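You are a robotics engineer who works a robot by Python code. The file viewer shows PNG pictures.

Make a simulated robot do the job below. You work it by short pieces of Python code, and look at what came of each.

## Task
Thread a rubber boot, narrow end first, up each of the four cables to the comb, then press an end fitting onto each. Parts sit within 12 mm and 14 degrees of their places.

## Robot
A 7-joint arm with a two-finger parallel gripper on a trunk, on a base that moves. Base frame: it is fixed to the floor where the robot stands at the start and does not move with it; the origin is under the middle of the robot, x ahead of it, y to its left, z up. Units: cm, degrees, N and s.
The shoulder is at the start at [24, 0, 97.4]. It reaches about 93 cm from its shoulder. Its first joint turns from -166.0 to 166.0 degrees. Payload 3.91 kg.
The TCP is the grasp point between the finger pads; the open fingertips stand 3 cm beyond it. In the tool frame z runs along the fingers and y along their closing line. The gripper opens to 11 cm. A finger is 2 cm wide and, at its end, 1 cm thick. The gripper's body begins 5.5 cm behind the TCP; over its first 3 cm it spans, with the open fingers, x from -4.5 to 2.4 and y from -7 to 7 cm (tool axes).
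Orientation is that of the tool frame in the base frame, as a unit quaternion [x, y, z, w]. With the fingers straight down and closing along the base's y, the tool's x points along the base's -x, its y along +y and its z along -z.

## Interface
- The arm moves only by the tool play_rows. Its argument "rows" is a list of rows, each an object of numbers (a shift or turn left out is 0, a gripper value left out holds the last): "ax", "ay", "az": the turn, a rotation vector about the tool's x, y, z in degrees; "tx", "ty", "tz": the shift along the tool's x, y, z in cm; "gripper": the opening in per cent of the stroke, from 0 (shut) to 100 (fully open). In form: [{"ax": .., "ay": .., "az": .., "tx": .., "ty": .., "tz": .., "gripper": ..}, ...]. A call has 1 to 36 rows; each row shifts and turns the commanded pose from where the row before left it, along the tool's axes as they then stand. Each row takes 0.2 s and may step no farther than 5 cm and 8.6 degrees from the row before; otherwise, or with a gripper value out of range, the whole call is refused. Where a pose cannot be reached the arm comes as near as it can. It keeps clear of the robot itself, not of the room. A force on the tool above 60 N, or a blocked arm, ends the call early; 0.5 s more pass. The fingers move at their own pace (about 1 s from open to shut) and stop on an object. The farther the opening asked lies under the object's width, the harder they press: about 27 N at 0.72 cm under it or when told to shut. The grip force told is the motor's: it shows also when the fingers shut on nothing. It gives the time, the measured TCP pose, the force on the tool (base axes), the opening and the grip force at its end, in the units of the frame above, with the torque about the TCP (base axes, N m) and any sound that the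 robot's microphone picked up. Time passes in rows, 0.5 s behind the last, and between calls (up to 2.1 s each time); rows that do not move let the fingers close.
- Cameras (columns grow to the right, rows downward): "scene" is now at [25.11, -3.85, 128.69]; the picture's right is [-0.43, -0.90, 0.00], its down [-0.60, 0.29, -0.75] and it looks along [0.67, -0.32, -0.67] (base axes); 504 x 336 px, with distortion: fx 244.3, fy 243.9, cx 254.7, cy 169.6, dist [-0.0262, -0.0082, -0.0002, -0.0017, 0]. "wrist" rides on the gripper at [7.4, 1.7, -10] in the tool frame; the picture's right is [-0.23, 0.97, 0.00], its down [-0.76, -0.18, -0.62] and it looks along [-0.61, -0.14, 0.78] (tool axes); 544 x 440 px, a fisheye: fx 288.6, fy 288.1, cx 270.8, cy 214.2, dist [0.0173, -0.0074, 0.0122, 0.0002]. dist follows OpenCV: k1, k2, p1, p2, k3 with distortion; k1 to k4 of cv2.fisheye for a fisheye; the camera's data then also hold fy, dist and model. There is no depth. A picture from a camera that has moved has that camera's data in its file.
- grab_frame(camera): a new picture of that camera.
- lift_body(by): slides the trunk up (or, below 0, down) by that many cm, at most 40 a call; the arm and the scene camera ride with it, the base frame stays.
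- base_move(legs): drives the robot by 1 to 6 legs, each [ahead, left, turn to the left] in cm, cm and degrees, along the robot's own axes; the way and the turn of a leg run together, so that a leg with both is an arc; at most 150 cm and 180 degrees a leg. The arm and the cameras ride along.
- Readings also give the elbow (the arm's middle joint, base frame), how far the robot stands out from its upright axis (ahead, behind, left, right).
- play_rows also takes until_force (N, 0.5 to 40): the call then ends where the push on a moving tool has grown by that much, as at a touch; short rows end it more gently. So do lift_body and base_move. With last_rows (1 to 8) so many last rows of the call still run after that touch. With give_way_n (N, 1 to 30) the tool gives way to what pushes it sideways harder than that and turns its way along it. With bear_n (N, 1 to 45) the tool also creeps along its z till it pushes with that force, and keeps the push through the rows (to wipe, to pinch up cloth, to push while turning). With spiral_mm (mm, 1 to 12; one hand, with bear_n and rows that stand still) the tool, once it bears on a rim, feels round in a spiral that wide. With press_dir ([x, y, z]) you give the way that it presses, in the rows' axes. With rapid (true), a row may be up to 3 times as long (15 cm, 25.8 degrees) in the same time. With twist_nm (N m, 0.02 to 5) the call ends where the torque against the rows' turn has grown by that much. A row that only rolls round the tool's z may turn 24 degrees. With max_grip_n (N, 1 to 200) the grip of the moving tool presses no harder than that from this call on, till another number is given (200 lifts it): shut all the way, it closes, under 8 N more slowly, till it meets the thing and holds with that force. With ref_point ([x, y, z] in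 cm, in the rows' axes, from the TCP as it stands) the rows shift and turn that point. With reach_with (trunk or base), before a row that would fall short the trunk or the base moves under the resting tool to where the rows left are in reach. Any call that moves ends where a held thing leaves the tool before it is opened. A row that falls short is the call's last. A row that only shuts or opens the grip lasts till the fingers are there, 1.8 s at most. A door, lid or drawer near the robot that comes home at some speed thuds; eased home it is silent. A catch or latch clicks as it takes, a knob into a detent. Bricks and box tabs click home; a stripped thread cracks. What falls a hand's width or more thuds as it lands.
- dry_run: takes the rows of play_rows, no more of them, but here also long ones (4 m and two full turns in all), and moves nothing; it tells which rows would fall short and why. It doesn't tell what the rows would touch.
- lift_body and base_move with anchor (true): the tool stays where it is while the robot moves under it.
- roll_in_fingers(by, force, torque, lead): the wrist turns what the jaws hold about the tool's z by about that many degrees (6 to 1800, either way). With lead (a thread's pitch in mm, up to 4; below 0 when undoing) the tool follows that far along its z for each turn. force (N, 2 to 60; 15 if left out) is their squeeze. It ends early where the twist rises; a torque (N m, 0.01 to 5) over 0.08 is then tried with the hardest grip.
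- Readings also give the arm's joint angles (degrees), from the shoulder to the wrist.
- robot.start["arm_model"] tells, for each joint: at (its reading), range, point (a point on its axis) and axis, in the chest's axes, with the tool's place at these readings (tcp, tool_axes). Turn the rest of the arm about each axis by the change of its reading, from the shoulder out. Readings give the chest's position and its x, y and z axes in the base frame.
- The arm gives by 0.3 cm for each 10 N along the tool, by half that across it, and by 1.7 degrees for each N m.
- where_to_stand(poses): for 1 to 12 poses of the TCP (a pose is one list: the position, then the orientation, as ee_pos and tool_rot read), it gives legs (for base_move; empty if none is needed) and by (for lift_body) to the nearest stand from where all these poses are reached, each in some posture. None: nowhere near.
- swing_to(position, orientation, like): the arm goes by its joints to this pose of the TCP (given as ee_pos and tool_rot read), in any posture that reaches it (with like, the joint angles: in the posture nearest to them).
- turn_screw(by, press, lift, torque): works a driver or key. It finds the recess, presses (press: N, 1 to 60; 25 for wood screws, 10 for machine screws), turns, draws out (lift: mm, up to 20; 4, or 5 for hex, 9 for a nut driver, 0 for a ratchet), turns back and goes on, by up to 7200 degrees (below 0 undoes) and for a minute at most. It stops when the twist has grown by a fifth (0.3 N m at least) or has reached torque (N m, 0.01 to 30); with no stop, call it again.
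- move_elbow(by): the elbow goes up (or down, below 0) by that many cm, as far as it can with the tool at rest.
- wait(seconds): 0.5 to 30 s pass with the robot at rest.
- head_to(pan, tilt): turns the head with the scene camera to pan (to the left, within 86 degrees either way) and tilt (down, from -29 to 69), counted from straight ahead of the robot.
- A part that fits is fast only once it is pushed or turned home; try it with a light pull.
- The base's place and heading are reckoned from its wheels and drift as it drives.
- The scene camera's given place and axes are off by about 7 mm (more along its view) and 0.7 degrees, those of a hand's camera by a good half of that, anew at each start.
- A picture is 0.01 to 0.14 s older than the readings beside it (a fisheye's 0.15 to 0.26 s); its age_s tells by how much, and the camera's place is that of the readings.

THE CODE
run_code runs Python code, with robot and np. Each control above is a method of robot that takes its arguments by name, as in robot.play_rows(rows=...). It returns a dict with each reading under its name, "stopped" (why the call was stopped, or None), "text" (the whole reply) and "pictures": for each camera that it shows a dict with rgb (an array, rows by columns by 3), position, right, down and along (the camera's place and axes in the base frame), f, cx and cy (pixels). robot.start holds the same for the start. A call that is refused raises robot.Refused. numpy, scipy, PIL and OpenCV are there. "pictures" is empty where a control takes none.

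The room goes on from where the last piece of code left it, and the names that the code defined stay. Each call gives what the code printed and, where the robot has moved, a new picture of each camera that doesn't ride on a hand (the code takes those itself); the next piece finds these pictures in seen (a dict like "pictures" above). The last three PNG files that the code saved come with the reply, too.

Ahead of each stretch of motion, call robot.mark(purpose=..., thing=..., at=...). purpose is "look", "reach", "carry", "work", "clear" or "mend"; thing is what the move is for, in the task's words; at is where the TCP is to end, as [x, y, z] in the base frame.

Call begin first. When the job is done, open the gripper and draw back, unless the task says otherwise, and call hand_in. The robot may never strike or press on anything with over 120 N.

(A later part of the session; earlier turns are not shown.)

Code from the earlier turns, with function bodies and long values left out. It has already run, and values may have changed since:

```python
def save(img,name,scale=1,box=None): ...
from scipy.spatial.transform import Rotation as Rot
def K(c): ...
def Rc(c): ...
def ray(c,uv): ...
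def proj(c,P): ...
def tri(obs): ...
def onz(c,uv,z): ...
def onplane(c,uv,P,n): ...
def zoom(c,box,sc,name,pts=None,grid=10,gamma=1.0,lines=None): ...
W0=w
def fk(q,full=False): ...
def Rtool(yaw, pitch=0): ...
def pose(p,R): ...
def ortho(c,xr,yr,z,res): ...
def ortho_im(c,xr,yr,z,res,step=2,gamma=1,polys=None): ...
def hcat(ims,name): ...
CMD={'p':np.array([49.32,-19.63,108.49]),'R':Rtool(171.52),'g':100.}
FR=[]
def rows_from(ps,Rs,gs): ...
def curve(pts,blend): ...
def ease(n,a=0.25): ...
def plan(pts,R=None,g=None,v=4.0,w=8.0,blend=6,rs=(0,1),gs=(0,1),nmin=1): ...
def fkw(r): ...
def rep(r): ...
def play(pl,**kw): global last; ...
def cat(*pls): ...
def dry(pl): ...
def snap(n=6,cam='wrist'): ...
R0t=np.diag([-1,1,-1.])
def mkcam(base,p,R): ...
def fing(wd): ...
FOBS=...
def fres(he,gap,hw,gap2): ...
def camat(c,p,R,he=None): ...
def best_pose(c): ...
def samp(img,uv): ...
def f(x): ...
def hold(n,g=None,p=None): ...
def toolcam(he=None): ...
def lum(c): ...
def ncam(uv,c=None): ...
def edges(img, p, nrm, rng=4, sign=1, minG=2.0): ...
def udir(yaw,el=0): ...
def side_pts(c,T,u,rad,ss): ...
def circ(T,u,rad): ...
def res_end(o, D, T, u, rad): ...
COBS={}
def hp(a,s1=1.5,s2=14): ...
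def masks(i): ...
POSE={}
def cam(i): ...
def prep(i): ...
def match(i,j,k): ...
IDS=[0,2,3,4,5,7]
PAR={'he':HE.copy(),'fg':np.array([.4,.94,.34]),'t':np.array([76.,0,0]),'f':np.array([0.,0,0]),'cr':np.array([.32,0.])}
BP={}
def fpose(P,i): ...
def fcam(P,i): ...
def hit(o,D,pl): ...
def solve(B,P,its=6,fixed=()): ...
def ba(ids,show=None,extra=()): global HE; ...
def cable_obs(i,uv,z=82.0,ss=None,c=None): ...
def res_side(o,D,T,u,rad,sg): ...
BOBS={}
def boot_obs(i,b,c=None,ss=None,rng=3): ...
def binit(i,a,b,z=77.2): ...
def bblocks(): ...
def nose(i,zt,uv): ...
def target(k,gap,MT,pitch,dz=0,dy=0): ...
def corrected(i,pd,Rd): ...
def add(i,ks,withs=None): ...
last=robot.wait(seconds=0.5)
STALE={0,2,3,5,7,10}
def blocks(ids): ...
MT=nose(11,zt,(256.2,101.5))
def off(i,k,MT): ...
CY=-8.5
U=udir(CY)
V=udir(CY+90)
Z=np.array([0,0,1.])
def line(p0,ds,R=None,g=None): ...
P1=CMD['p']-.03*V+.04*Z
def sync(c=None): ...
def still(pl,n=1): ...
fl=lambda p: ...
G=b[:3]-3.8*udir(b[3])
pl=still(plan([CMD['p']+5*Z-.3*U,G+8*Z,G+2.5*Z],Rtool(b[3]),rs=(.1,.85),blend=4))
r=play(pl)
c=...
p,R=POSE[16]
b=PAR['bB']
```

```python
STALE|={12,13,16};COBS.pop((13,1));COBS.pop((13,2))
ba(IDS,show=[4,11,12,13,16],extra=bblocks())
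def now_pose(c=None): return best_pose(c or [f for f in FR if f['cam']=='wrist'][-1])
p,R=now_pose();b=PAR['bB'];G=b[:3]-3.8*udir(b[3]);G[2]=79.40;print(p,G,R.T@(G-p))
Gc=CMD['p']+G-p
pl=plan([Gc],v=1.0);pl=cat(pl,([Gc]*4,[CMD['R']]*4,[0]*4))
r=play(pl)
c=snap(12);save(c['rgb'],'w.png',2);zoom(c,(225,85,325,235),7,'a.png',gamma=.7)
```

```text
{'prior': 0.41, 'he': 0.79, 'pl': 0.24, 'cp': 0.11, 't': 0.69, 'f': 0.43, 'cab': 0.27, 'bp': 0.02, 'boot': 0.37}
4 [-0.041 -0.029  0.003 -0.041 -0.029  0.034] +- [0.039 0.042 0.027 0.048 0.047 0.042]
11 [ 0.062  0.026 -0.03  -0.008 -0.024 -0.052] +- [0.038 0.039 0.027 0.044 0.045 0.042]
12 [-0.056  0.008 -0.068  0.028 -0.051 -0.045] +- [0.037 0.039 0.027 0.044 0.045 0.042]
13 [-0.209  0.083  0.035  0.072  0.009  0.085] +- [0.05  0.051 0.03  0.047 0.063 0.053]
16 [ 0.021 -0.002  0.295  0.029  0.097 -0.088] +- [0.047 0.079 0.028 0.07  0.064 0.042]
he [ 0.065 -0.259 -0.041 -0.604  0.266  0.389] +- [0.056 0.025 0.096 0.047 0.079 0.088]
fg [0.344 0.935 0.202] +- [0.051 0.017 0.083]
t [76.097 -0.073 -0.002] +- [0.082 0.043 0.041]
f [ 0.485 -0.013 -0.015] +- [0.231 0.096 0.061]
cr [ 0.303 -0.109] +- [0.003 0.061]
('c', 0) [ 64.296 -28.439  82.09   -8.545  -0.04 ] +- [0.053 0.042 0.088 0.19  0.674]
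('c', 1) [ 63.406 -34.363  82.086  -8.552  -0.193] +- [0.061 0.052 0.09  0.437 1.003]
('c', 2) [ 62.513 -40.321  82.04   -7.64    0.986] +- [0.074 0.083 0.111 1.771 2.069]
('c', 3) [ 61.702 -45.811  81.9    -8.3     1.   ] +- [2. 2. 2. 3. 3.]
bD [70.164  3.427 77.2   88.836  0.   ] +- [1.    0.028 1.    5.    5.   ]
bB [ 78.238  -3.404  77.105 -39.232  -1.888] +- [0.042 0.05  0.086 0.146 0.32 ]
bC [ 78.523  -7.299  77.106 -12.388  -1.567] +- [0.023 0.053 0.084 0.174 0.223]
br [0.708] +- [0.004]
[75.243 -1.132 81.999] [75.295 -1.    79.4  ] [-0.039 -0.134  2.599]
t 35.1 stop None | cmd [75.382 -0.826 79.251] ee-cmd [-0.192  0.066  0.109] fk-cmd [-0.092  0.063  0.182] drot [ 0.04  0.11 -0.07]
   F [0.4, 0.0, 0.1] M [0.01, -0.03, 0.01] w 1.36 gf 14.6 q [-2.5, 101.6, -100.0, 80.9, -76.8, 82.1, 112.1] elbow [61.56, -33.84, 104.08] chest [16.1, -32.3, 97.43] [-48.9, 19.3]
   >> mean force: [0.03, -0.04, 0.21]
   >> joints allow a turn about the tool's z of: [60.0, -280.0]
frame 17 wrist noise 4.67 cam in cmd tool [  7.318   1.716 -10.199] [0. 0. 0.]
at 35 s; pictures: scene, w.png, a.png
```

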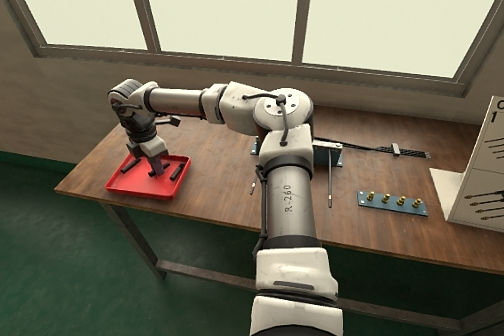

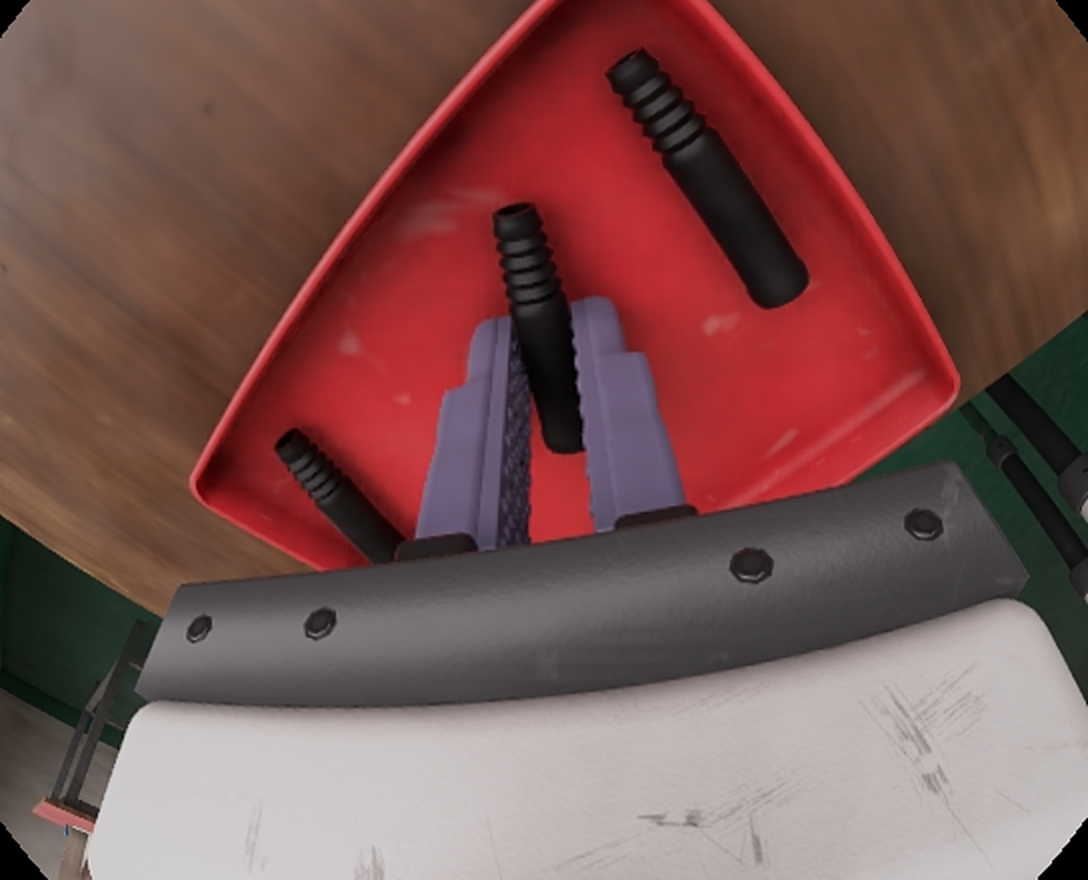

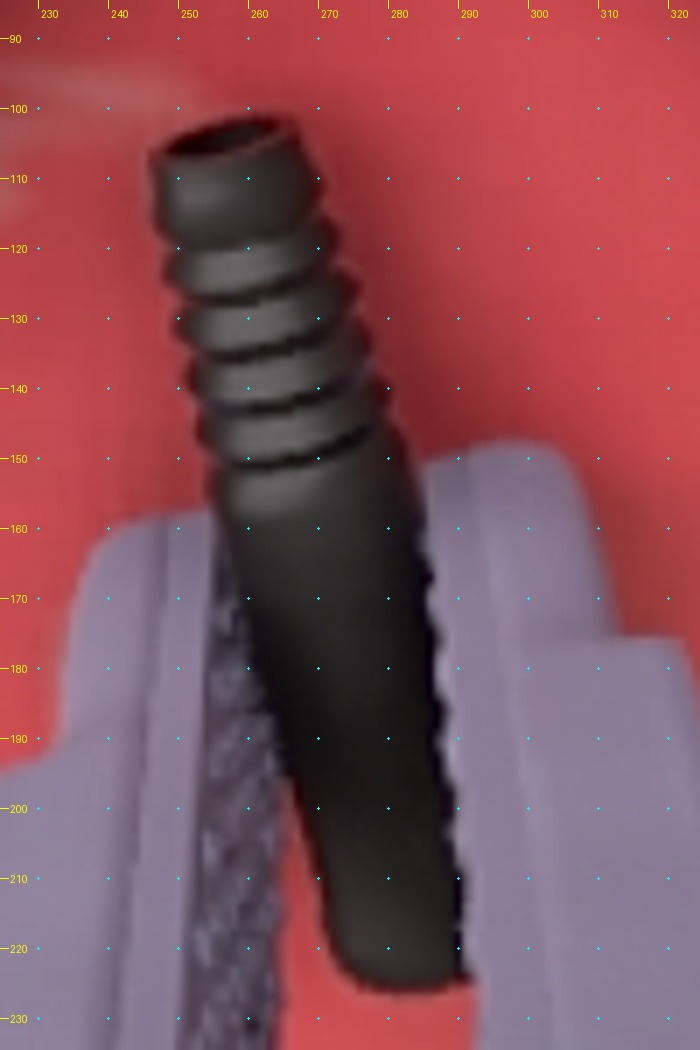

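```python
add(17,[]);BOBS[(17,'bC')]=boot_obs(17,PAR['bC']);ba(IDS,show=[17],extra=bblocks())
def zt_of(i): return POSE[i][0][2]-(PAR['bB'][2]+PAR['bC'][2])/2+.01
print('zt',zt_of(4),zt_of(17))
print('first:',off(12,0,nose(11,zt_of(4),(256.2,101.5))))
MT=nose(17,zt_of(17),(256.5,104.2))
pd,Rd=target(1,.7,MT,1.6)
robot.mark(purpose='carry',thing='rubber boot',at=fl(pd))
Rcorr=Rot.from_rotvec([-.1,0,-.13],degrees=True).as_matrix()
pc=pd+[.08,.1,-.02]
pl=plan([CMD['p']+8.5*Z,pc+4*Z-1.5*U+3*V,pc],Rcorr@Rd,rs=(.1,.85),blend=5)
r=play(still(pl,3))
c=snap(16);i=len(FR)-1
add(i,[0,1,2,3]);ba(IDS,show=[i],extra=bblocks())
MT=nose(i,zt_of(17),(256.5,104.2));print('off',off(i,1,MT))
save(c['rgb'],'w.png',2);zoom(c,(205,20,305,135),8,'a.png',gamma=.6,pts=[proj(cam(i),PAR[('c',1)][:3]),proj(toolcam(),MT)])
```

```text
[(0, 25, 0), (2, 8, 0), (3, 3, 0), (4, 2, 0), (5, 16, 0), (7, 20, 0), (10, 0, 0), (11, 21, 0), (12, 21, 0), (13, 9, 0), (16, 90, 0)]
{'prior': 0.35, 'he': 0.8, 'pl': 0.33, 'cp': 0.11, 't': 0.7, 'f': 0.43, 'cab': 0.27, 'bp': 0.06, 'boot': 0.43}
17 [-0.008 -0.002 -0.009  0.009  0.006 -0.032] +- [0.034 0.042 0.023 0.044 0.043 0.034]
he [ 0.058 -0.256 -0.024 -0.619  0.251  0.406] +- [0.036 0.021 0.066 0.04  0.064 0.072]
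fg [0.339 0.934 0.191] +- [0.045 0.017 0.062]
t [76.099 -0.074 -0.008] +- [0.063 0.037 0.036]
f [ 0.51  -0.012 -0.027] +- [0.218 0.095 0.059]
cr [ 0.303 -0.113] +- [0.003 0.061]
('c', 0) [ 64.297 -28.433  82.088  -8.547  -0.047] +- [0.044 0.04  0.066 0.179 0.674]
('c', 1) [ 63.409 -34.351  82.085  -8.552  -0.197] +- [0.051 0.049 0.068 0.432 1.003]
('c', 2) [ 62.516 -40.301  82.038  -7.63    0.991] +- [0.063 0.079 0.095 1.77  2.069]
('c', 3) [ 61.702 -45.811  81.9    -8.3     1.   ] +- [2. 2. 2. 3. 3.]
bD [70.164  3.427 77.2   88.836  0.   ] +- [1.    0.028 1.    5.    5.   ]
bB [ 78.232  -3.412  77.1   -39.252  -1.885] +- [0.028 0.031 0.067 0.13  0.319]
bC [ 78.521  -7.304  77.112 -12.416  -1.491] +- [0.021 0.033 0.065 0.158 0.221]
br [0.708] +- [0.004]
zt 2.3031106337004648 2.317754814469959
nose radii [0.488 0.493 0.501 0.517 0.543 0.566] M [3.964 0.072 2.303] -> [3.964 0.043 2.303] True
first: [-1.413 -0.207  0.154]
nose radii [0.491 0.489 0.494 0.508 0.528 0.548] M [3.835 0.051 2.318] -> [3.835 0.033 2.318] True
t 38.8 stop None | cmd [ 58.946 -33.539  84.275] ee-cmd [ 0.004 -0.001  0.005] fk-cmd [-0.033 -0.064 -0.027] drot [ 0.21 -0.13  0.14]
   F [-0.7, -0.3, -1.2] M [0.04, 0.02, -0.03] w 1.36 gf 15.3 q [61.2, 101.1, -80.5, 136.7, -77.2, 87.8, 76.2] elbow [41.59, -65.75, 104.83] chest [16.1, -32.29, 97.39] [-48.9, 19.3]
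   >> mean force: [-0.56, -0.13, -0.23]
   >> joints allow a turn about the tool's z of: [100.0, -250.0]
frame 18 wrist noise 4.93 cam in cmd tool [ 7.301  1.978 -9.97 ] [0. 0. 0.]
[(0, 14, 3), (2, 0, 1), (3, 0, 0), (4, 0, 1), (5, 59, 11), (7, 80, 16), (10, 69, 32), (11, 84, 32), (12, 88, 24), (13, 12, 0), (16, 22, 0), (17, 13, 0)]
{'prior': 0.39, 'he': 0.83, 'pl': 0.32, 'cp': 0.19, 't': 0.69, 'f': 0.46, 'cab': 0.26, 'bp': 0.07, 'boot': 0.43}
18 [ 0.051  0.047  0.017  0.017  0.006 -0.036] +- [0.033 0.034 0.022 0.031 0.032 0.031]
he [ 0.064 -0.252 -0.033 -0.623  0.228  0.438] +- [0.035 0.02  0.064 0.038 0.056 0.063]
fg [0.344 0.934 0.198] +- [0.045 0.017 0.062]
t [76.097 -0.077 -0.014] +- [0.062 0.035 0.034]
f [ 0.394 -0.013 -0.025] +- [0.19  0.094 0.05 ]
cr [ 0.303 -0.12 ] +- [0.003 0.058]
('c', 0) [ 64.275 -28.451  82.089  -8.576  -0.053] +- [0.038 0.031 0.064 0.173 0.674]
('c', 1) [ 63.384 -34.371  82.084  -8.392   0.244] +- [0.043 0.037 0.064 0.211 0.53 ]
('c', 2) [ 62.495 -40.295  82.072  -8.445   0.095] +- [0.049 0.045 0.066 0.545 0.754]
('c', 3) [ 61.511 -46.409  81.073  -7.804   0.381] +- [0.155 0.353 0.441 1.948 2.319]
bD [70.164  3.427 77.2   88.836 -0.   ] +- [1.    0.028 1.    5.    5.   ]
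bB [ 78.225  -3.421  77.095 -39.282  -1.897] +- [0.028 0.031 0.067 0.122 0.319]
bC [ 78.517  -7.32   77.107 -12.455  -1.49 ] +- [0.021 0.033 0.064 0.152 0.221]
br [0.709] +- [0.004]
nose radii [0.497 0.499 0.508 0.528 0.553 0.574] M [3.837 0.052 2.319] -> [3.837 0.032 2.319] True
off [ 0.596 -0.096  0.018]
at 39 s; pictures: scene, w.png, a.png
```

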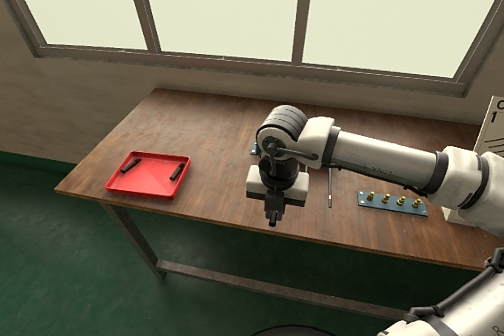

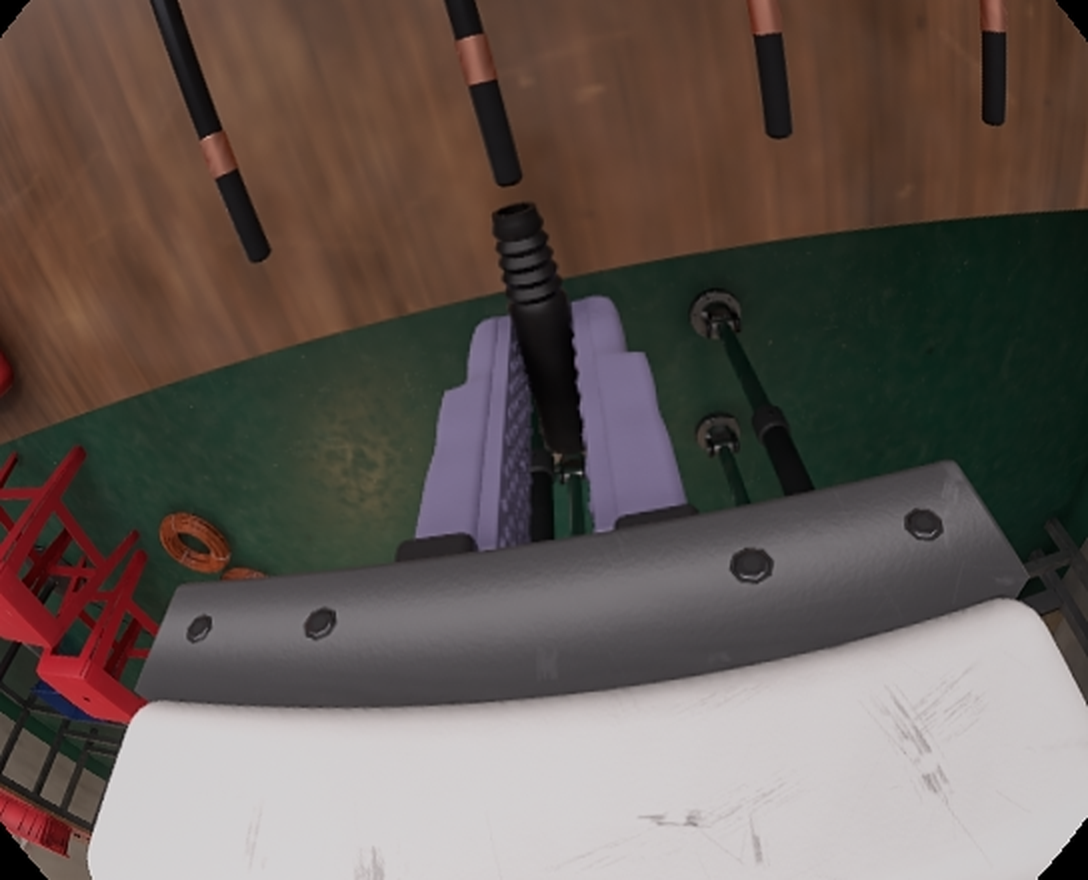

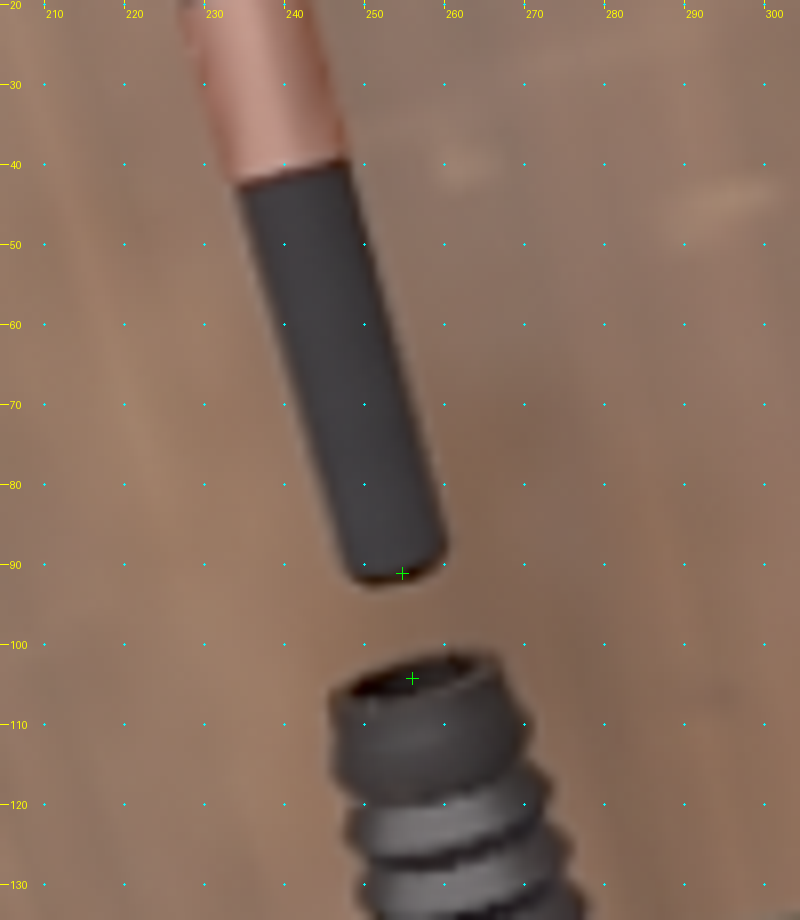

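```python
PAR[('c',3)]=np.r_[2*PAR[('c',2)][:3]-PAR[('c',1)][:3],CY,0];TIPS0=np.array([PAR[('c',k)][:3] for k in range(4)])
T=PAR[('c',3)][:3];COBS[(18,3)]=cable_obs(18,proj(cam(18),T),T[2])
o=off(18,1,MT)
P1=CMD['p']+(o[1]-.03)*V+(o[2]+.03)*Z+o[0]*U   # mouth at the tip
robot.mark(purpose='work',thing='rubber boot',at=fl(P1+19.9*U))
r=play(line(P1,[-.45,-.25,-.05,.2,.5,.9,1.4]),until_force=3)
c=snap(8);zoom(c,(195,0,315,135),7,'a.png',gamma=.6)
```

```text
t 40.6 stop None | cmd [ 60.902 -33.959  84.323] ee-cmd [-0.092  0.009  0.137] fk-cmd [-0.107 -0.006 -0.026] drot [ 0.21 -0.13  0.14]
   F [-0.3, 0.1, 0.3] M [0.0, -0.02, -0.02] w 1.36 gf 15.3 q [60.0, 101.1, -81.4, 133.3, -77.6, 88.0, 74.0] elbow [42.29, -65.31, 104.94] chest [16.1, -32.28, 97.39] [-48.9, 19.3]
   >> joints allow a turn about the tool's z of: [100.0, -250.0]
frame 19 wrist noise 3.3 cam in cmd tool [ 7.22   1.95  -9.964] [0. 0. 0.]
at 41 s; pictures: scene, a.png
```

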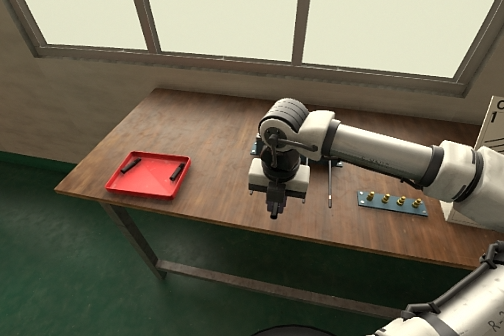

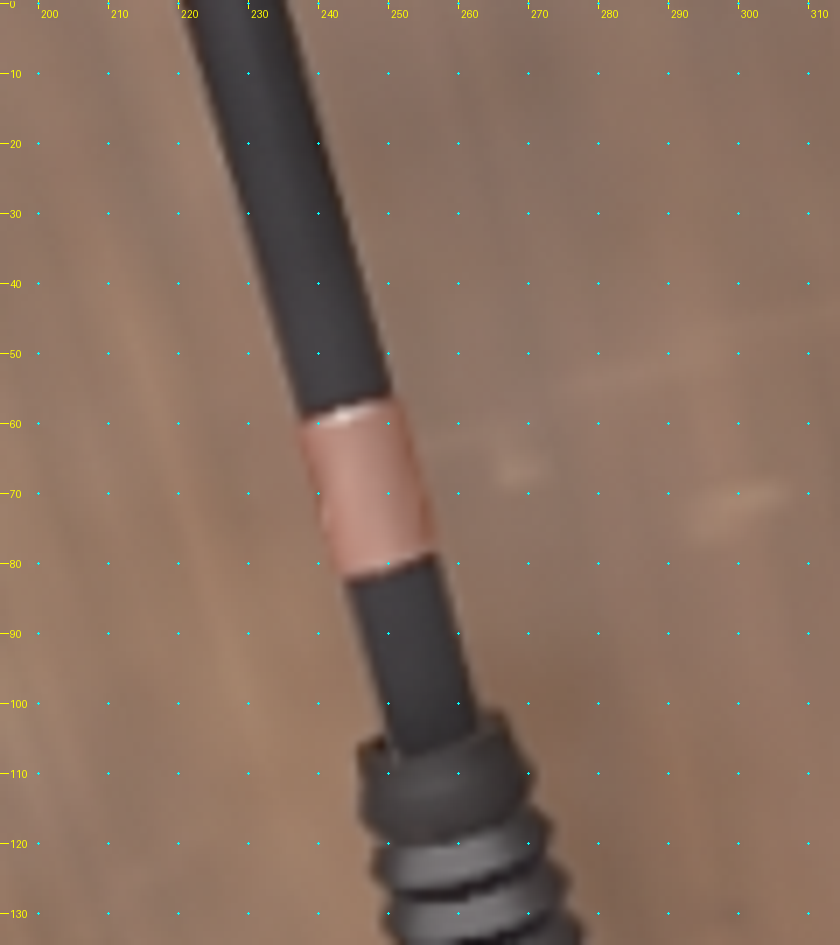

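```python
SL=[1.9,2.5,3.2,4,4.9,5.9,7,8.3,9.8,11.4,13,14.6,16,17.2,18.2,18.9,19.4,19.7,19.85,19.93,19.93]
r=play(line(P1,SL))
c=snap(8);save(c['rgb'],'w.png',2);zoom(c,(195,40,315,175),7,'a.png',gamma=.6)
im=ortho_im(cam(17),(65,83),(-12,0),77.1,.02,step=1,gamma=.7);im2=ortho_im(cam(17),(65,83),(-12,0),78.3,.02,step=1,gamma=.7);hcat([im,im2],'b.png')
```

```text
t 44.8 stop None | cmd [ 79.229 -36.698  84.323] ee-cmd [0.001 0.008 0.097] fk-cmd [-0.062  0.047  0.036] drot [0.23 0.1  0.03]
   F [-1.5, -1.2, -2.1] M [-0.03, 0.1, -0.07] w 1.36 gf 15.2 q [43.4, 100.1, -88.2, 96.4, -80.9, 89.7, 53.3] elbow [50.6, -59.15, 104.12] chest [16.1, -32.29, 97.39] [-48.9, 19.3]
   >> joints allow a turn about the tool's z of: [120.0, -220.0]
frame 20 wrist noise 4.39 cam in cmd tool [ 7.364  1.869 -9.99 ] [0. 0. 0.]
at 45 s; pictures: scene, w.png, a.png, b.png
```

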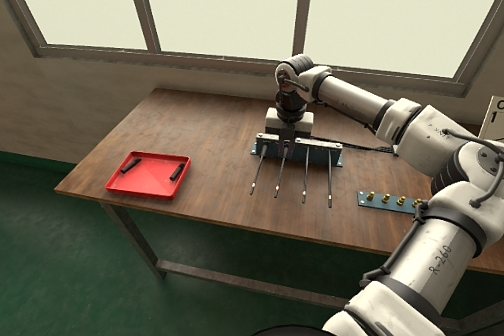

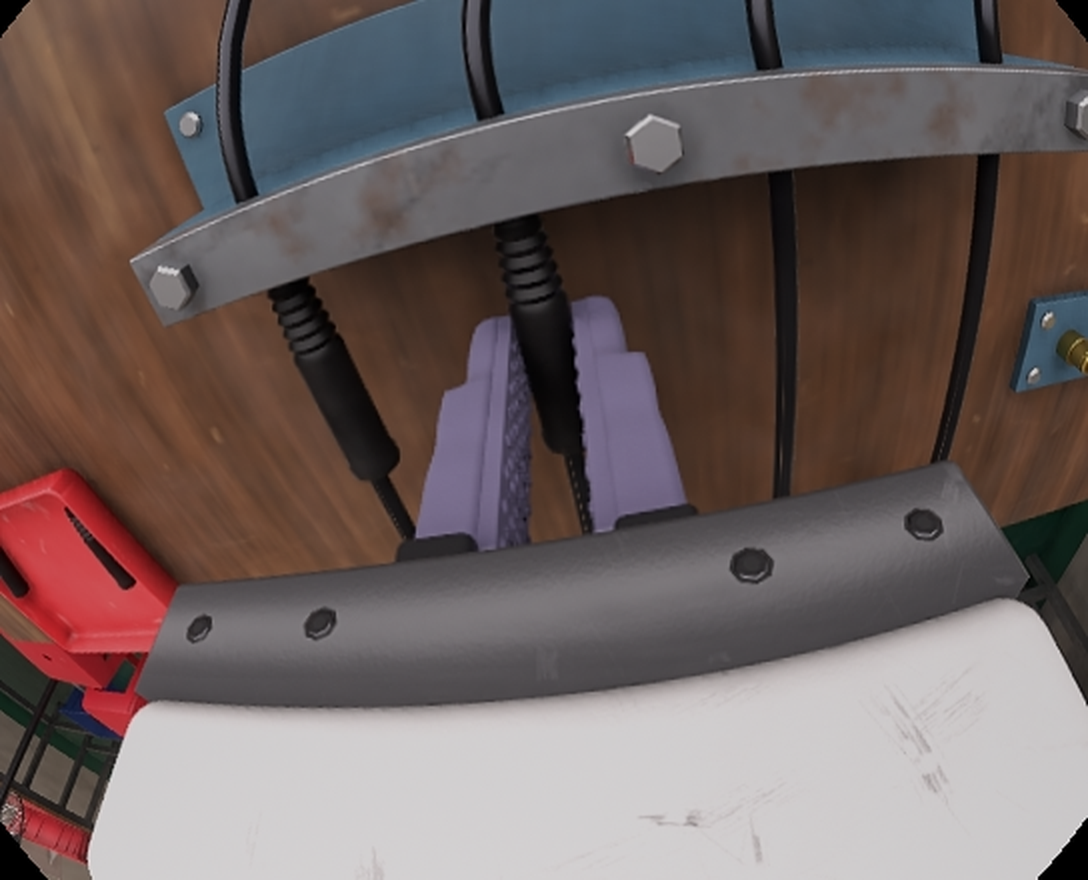

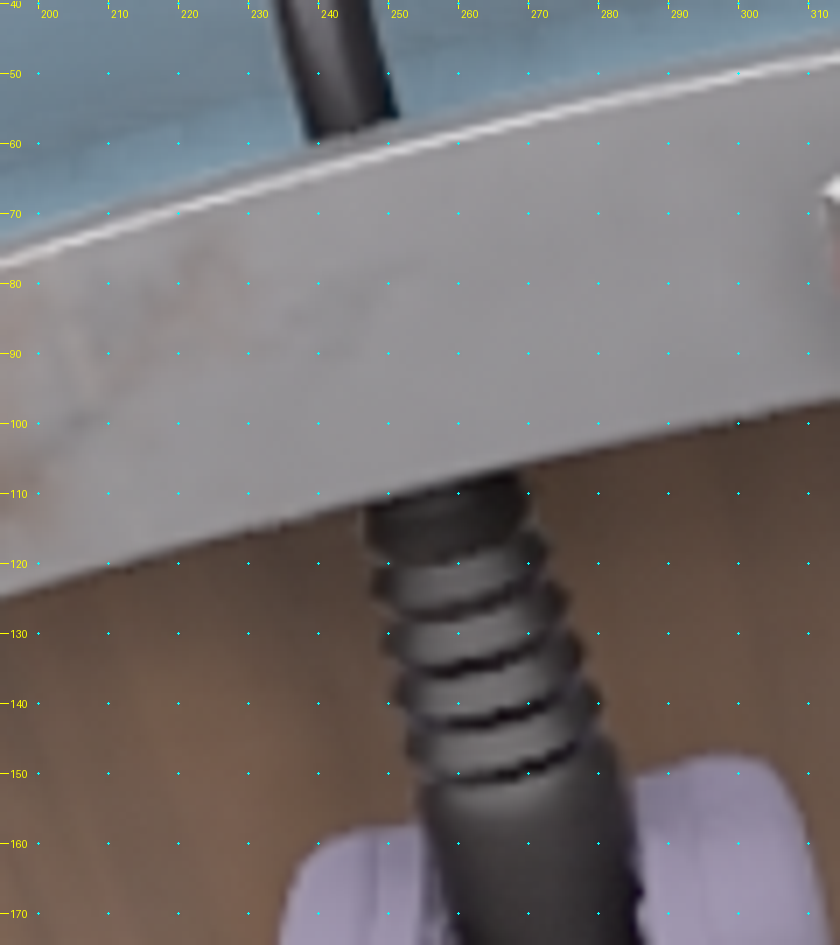

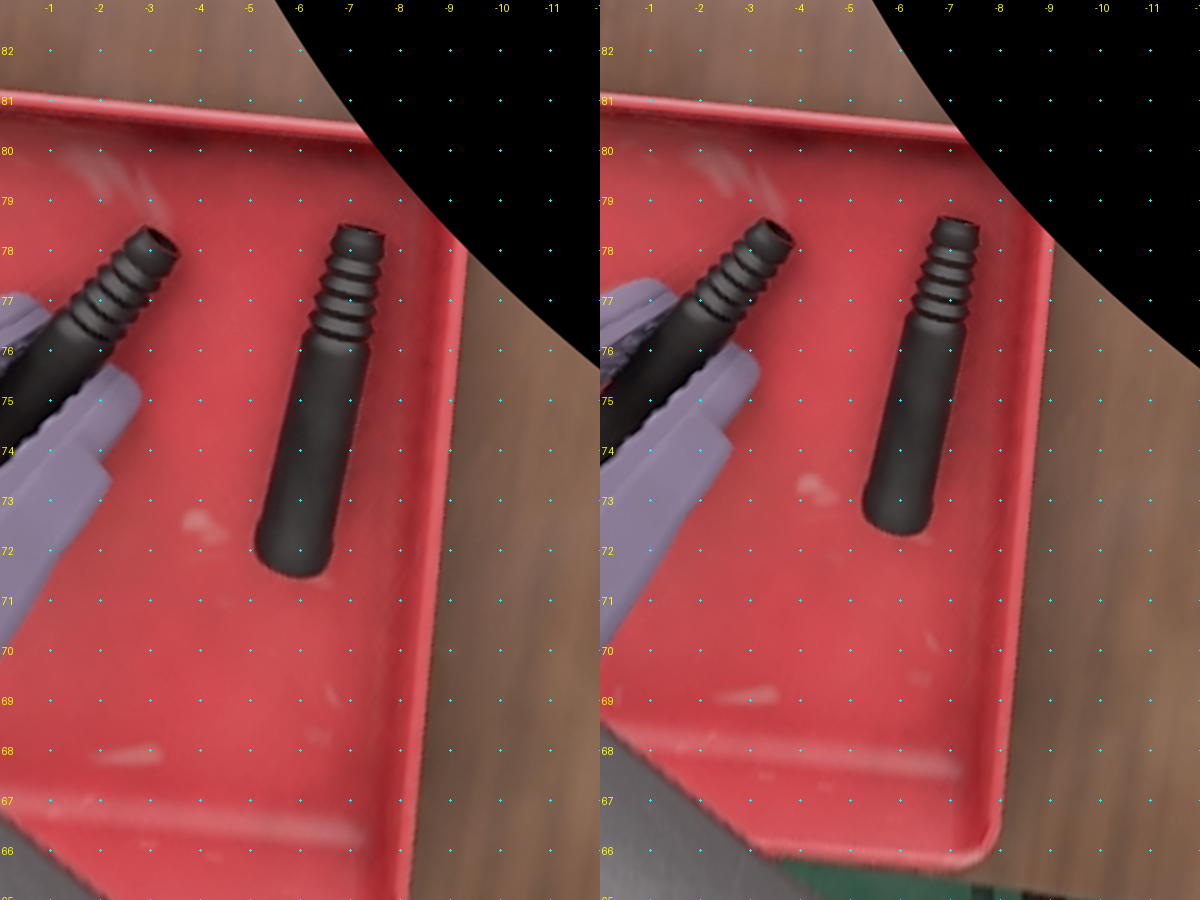

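```python
hcat([ortho_im(cam(i),(70,80),(-11,-4),78.0,.018,step=1,gamma=.7) for i in(5,17,4,0)],'a.png')
hcat([ortho_im(c_,(71,84),(3,13),z_,.025,step=1,gamma=.7) for c_,z_ in[(cam(17),77.12),(cam(17),78),(cam(2),77.12),(camat(W0,np.array([44.93,17.46,108.5]),R0t),78)]],'b.png')
tc=toolcam()
for uv in[(303,146.8),(310,146),(320,144.5),(323,146),(332,171),(342,171),(348,185),(371,246),(323,260)]: print(uv,onplane(tc,uv,[.93,0,0],np.array([1,0,0.])),onplane(tc,uv,[-.5,0,0],np.array([1,0,0.])))
for uv in[(238.3,161.3),(226,162),(221,168),(214.5,194),(203,199),(190,260)]: print(uv,onplane(tc,uv,[.75,0,0],np.array([1,0,0.])))
```

```text
(303, 146.8) [0.93  1.67  3.052] [-0.5    1.718  5.915]
(310, 146) [0.93  2.02  2.989] [-0.5    2.146  5.839]
(320, 144.5) [0.93  2.524 2.944] [-0.5    2.759  5.784]
(323, 146) [0.93  2.64  2.721] [-0.5    2.901  5.513]
(332, 171) [0.93  2.634 0.3  ] [-0.5    2.894  2.562]
(342, 171) [0.93  3.038 0.158] [-0.5    3.386  2.388]
(348, 185) [ 0.93   3.05  -0.909] [-0.5    3.401  1.088]
(371, 246) [ 0.93   3.049 -4.218] [-0.5    3.4   -2.945]
(323, 260) [ 0.93   1.537 -4.41 ] [-0.5    1.556 -3.179]
(238.3, 161.3) [ 0.75  -1.781  3.324]
(226, 162) [ 0.75  -2.5    3.575]
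(221, 168) [ 0.75  -2.706  3.017]
(214.5, 194) [ 0.75  -2.688  0.639]
(203, 199) [ 0.75  -3.223  0.43 ]
(190, 260) [ 0.75  -3.048 -3.314]
at 45 s; pictures: a.png, b.png
```

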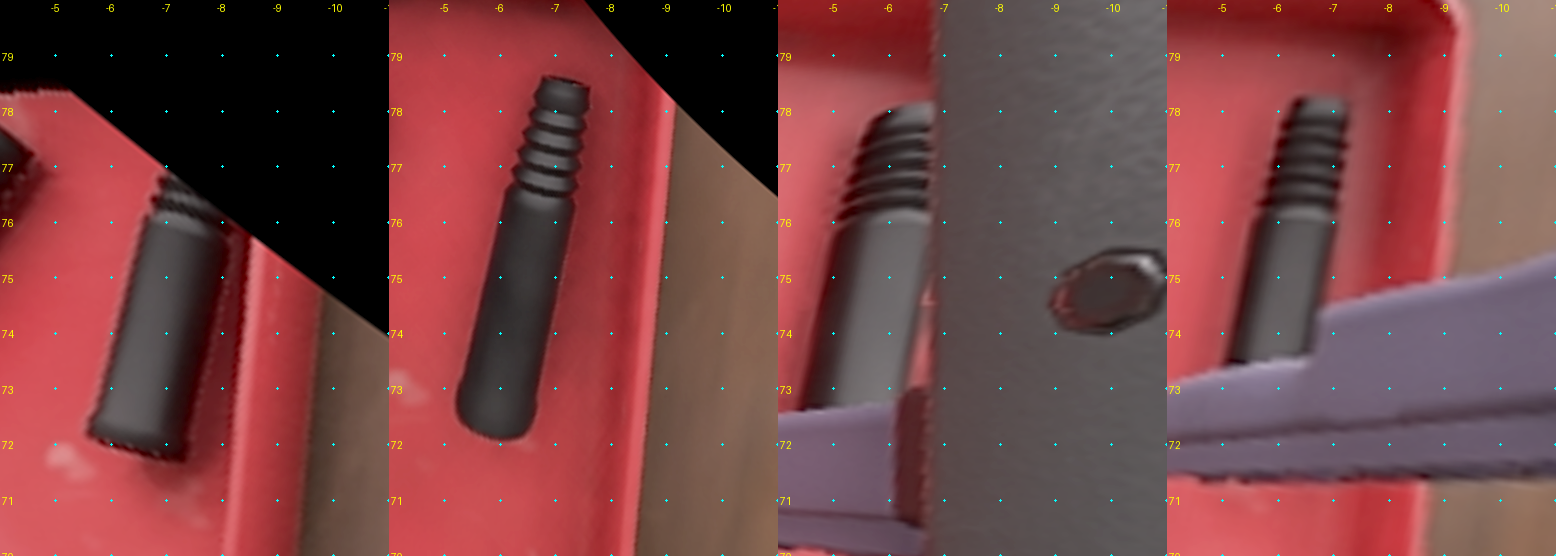

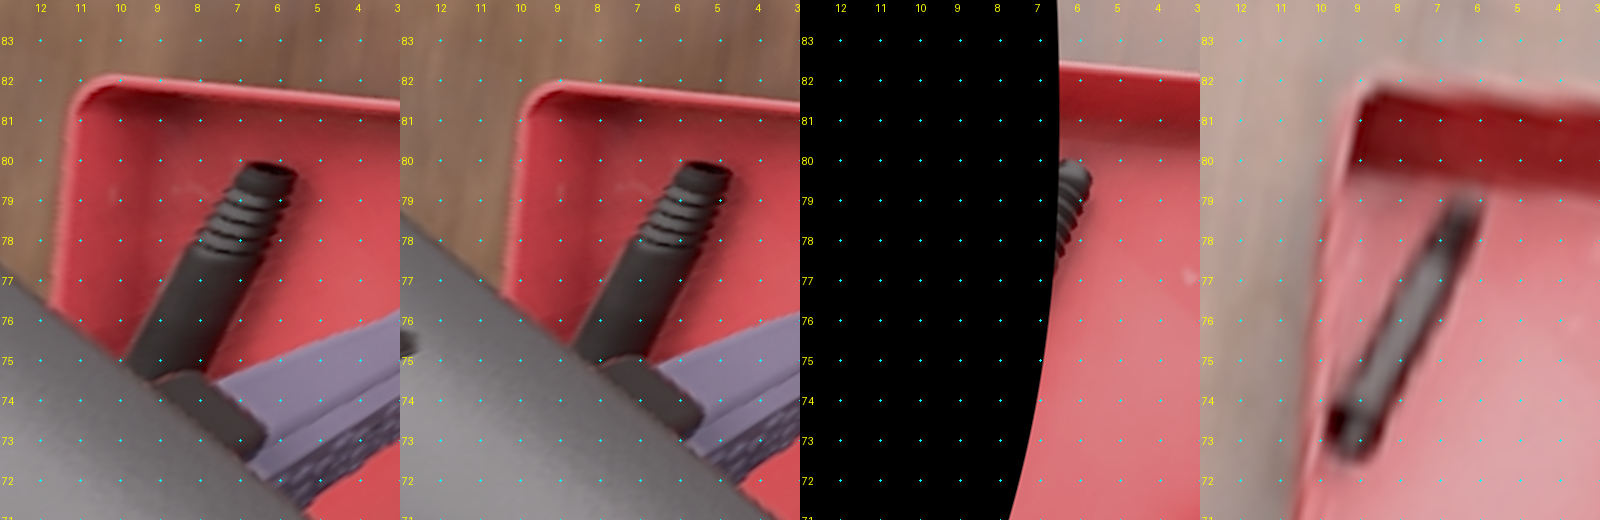

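```python
FOBS[:3]=[(2.68,-1,1,(243,160)),(2.68,-1,-1,(253.2,188.3)),(2.68,1,1,(298.7,148.3))]
robot.mark(purpose='clear',thing='rubber boot',at=fl(CMD['p']))
r=play(hold(1,22));assert r['width']>2.1
b=PAR['bC'];G=b[:3]-4.2*udir(b[3])+.17*udir(b[3]+90);G[2]=79.58
robot.mark(purpose='reach',thing='rubber boot',at=fl(G))
Gc=G+[.1,.1,-.15]
pl=plan([CMD['p']+5*Z-.3*U,Gc+8*Z,Gc+2.6*Z],Rtool(b[3]),rs=(.1,.85),blend=4)
pl=(pl[0],pl[1],[22]*5+[17.7]*(len(pl[0])-5))
r=play(still(pl,2))
c=snap(12);i=len(FR)-1;STALE.add(i);add(i,[]);BOBS[(i,'bC')]=boot_obs(i,PAR['bC']);ba(IDS,show=[i],extra=bblocks())
save(c['rgb'],'w.png',2)
b=PAR['bC'];G=b[:3]-4.2*udir(b[3])+.17*udir(b[3]+90);G[2]=79.58
for p,R in(POSE[i],now_pose()): print(R.T@(G-p),R.T@udir(b[3]))
```

```text
t 45.7 stop None | cmd [ 79.229 -36.698  84.323] ee-cmd [0.111 0.088 0.277] fk-cmd [ 0.086 -0.011  0.131] drot [0.23 0.1  0.03]
   F [-0.2, 0.5, -0.1] M [0.04, 0.01, -0.01] w 2.47 gf 0.0 q [43.3, 100.2, -88.2, 96.1, -80.9, 89.7, 53.2] elbow [50.51, -59.43, 103.88] chest [16.1, -32.28, 97.39] [-48.9, 19.3]
   >> mean force: [-0.45, -0.47, -0.58]
   >> joints allow a turn about the tool's z of: [120.0, -220.0]
t 48.9 stop None | cmd [74.552 -6.148 82.03 ] ee-cmd [0.088 0.008 0.1  ] fk-cmd [ 0.09  -0.115 -0.041] drot [0.24 0.09 0.4 ]
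   F [-0.2, -0.7, 0.4] M [0.03, -0.01, 0.01] w 1.98 gf 0.1 q [7.0, 100.2, -92.9, 89.5, -79.7, 87.1, 85.7] elbow [60.76, -39.73, 103.68] chest [15.9, -32.25, 97.56] [-48.9, 19.3]
   >> mean force: [-0.09, -0.02, 0.07]
   >> joints allow a turn about the tool's z of: [90.0, -250.0]
frame 21 wrist noise 4.44 cam in cmd tool [  7.501   1.889 -10.02 ] [0. 0. 0.]
[(0, 23, 0), (2, 1, 0), (3, 0, 0), (4, 0, 0), (5, 43, 0), (7, 65, 0), (10, 28, 0), (11, 71, 0), (12, 81, 0), (13, 47, 0), (16, 74, 0), (17, 57, 0), (18, 53, 0)]
{'prior': 0.41, 'he': 0.62, 'pl': 0.45, 'cp': 0.05, 't': 0.71, 'f': 0.46, 'cab': 0.25, 'bp': 0.07, 'boot': 0.5}
21 [-0.015  0.01   0.027 -0.013  0.039  0.058] +- [0.03  0.031 0.02  0.033 0.034 0.029]
he [ 0.028 -0.265  0.038 -0.617  0.219  0.447] +- [0.034 0.02  0.063 0.037 0.056 0.063]
fg [0.167 0.928 0.121] +- [0.044 0.016 0.061]
t [76.036 -0.065  0.035] +- [0.061 0.035 0.032]
f [ 0.47  -0.013  0.001] +- [0.185 0.094 0.05 ]
cr [ 0.303 -0.114] +- [0.003 0.058]
('c', 0) [ 64.258 -28.421  82.027  -8.6    -0.043] +- [0.038 0.031 0.063 0.172 0.673]
('c', 1) [ 63.363 -34.342  82.017  -8.418   0.261] +- [0.042 0.037 0.063 0.21  0.53 ]
('c', 2) [ 62.47  -40.269  82.002  -8.476   0.101] +- [0.048 0.045 0.065 0.545 0.754]
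('c', 3) [ 61.616 -46.118  82.106  -7.856   0.537] +- [0.072 0.124 0.152 1.938 2.261]
bD [70.164  3.427 77.2   88.836 -0.   ] +- [1.    0.028 1.    5.    5.   ]
bB [ 78.209  -3.44   77.065 -39.294  -1.883] +- [0.027 0.031 0.066 0.121 0.318]
bC [ 78.52   -7.302  77.087 -12.312  -1.304] +- [0.021 0.032 0.063 0.15  0.222]
br [0.706] +- [0.004]
[-0.149  0.036  2.492] [ 1.     0.004 -0.003]
[-0.167  0.03   2.465] [ 1.     0.003 -0.002]
at 49 s; pictures: scene, w.png
```

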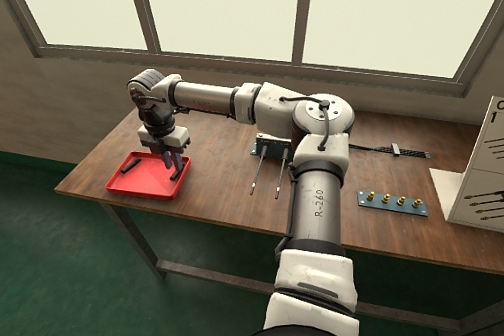

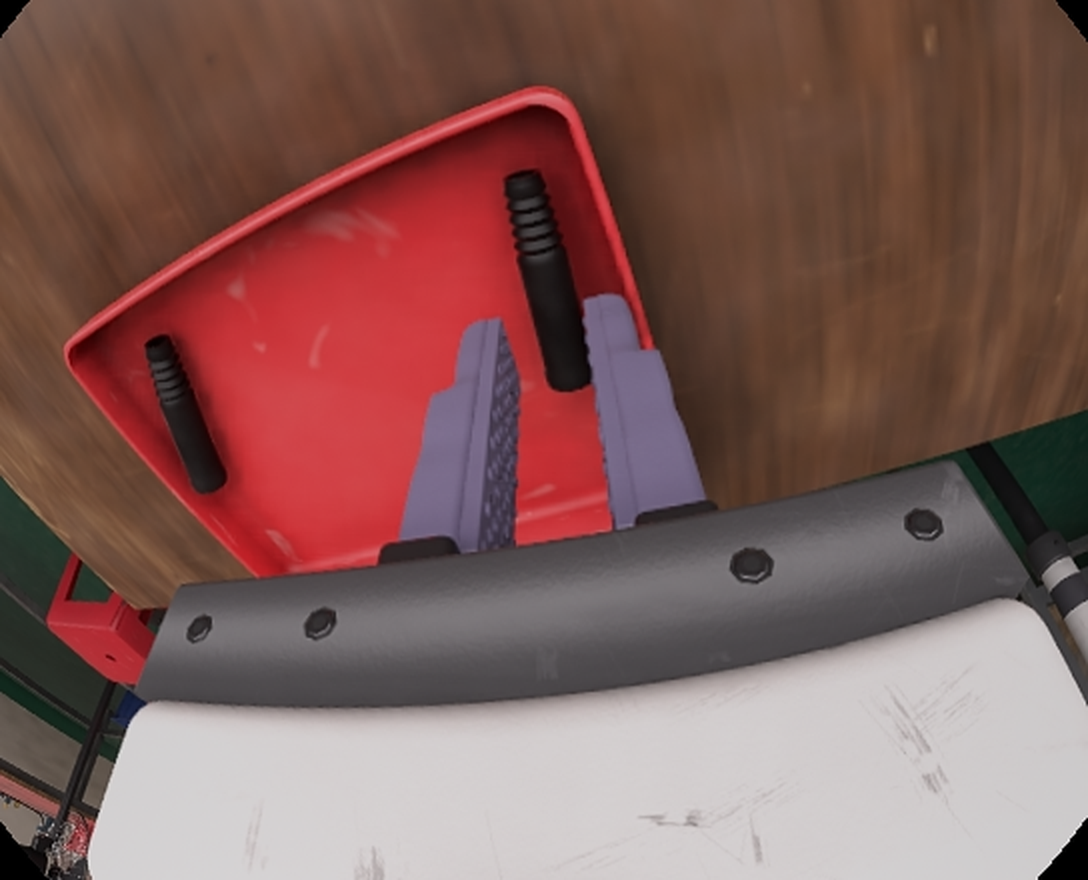

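```python
print(last['chest axes'])
def fkw(r):
    p,T=fk(r['joint angles']);A=Rot.from_matrix(np.array(r['chest axes']).T).as_matrix();return np.array(r['chest position'])+A@p,A@T
BP.clear()
p,R=POSE[21];Gc=CMD['p']+G-p
r=play(plan([Gc],v=.5),until_force=4)
if not r['stopped'] and abs(r['force'][2])<2.5:
    r=play(hold(4,0,Gc-.1*udir(b[3]+90)))
c=snap(12);save(c['rgb'],'w.png',2);zoom(c,(225,75,325,225),7,'a.png',gamma=.7)
```

```text
[[0.9891, -0.1475, 0.0], [0.1475, 0.9891, 0.0], [0.0, 0.0, 1.0]]
t 50.6 stop None | cmd [74.395 -6.144 79.538] ee-cmd [-0.005 -0.186  0.142] fk-cmd [-0.214 -0.077  0.18 ] drot [0.24 0.09 0.4 ]
   F [-0.2, 0.2, 0.1] M [-0.02, 0.0, 0.01] w 1.98 gf 0.0 q [7.1, 98.5, -94.6, 90.5, -81.4, 85.2, 86.3] elbow [61.39, -39.69, 102.51] chest [15.91, -32.26, 97.56] [-48.9, 19.3]
   >> joints allow a turn about the tool's z of: [90.0, -250.0]
t 52.2 stop None | cmd [74.373 -6.241 79.538] ee-cmd [-0.033  0.011  0.102] fk-cmd [-0.255  0.038  0.17 ] drot [0.13 0.1  0.4 ]
   F [-1.1, 0.5, -0.3] M [0.01, -0.02, 0.02] w 1.37 gf 16.1 q [7.1, 98.5, -94.6, 90.6, -81.4, 85.2, 86.3] elbow [61.3, -39.92, 102.49] chest [15.91, -32.26, 97.56] [-48.9, 19.3]
   >> mean force: [0.27, 0.07, -0.04]
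   >> joints allow a turn about the tool's z of: [90.0, -260.0]
frame 22 wrist noise 4.55 cam in cmd tool [  7.529   1.971 -10.012] [0. 0. 0.]
at 52 s; pictures: scene, w.png, a.png
```

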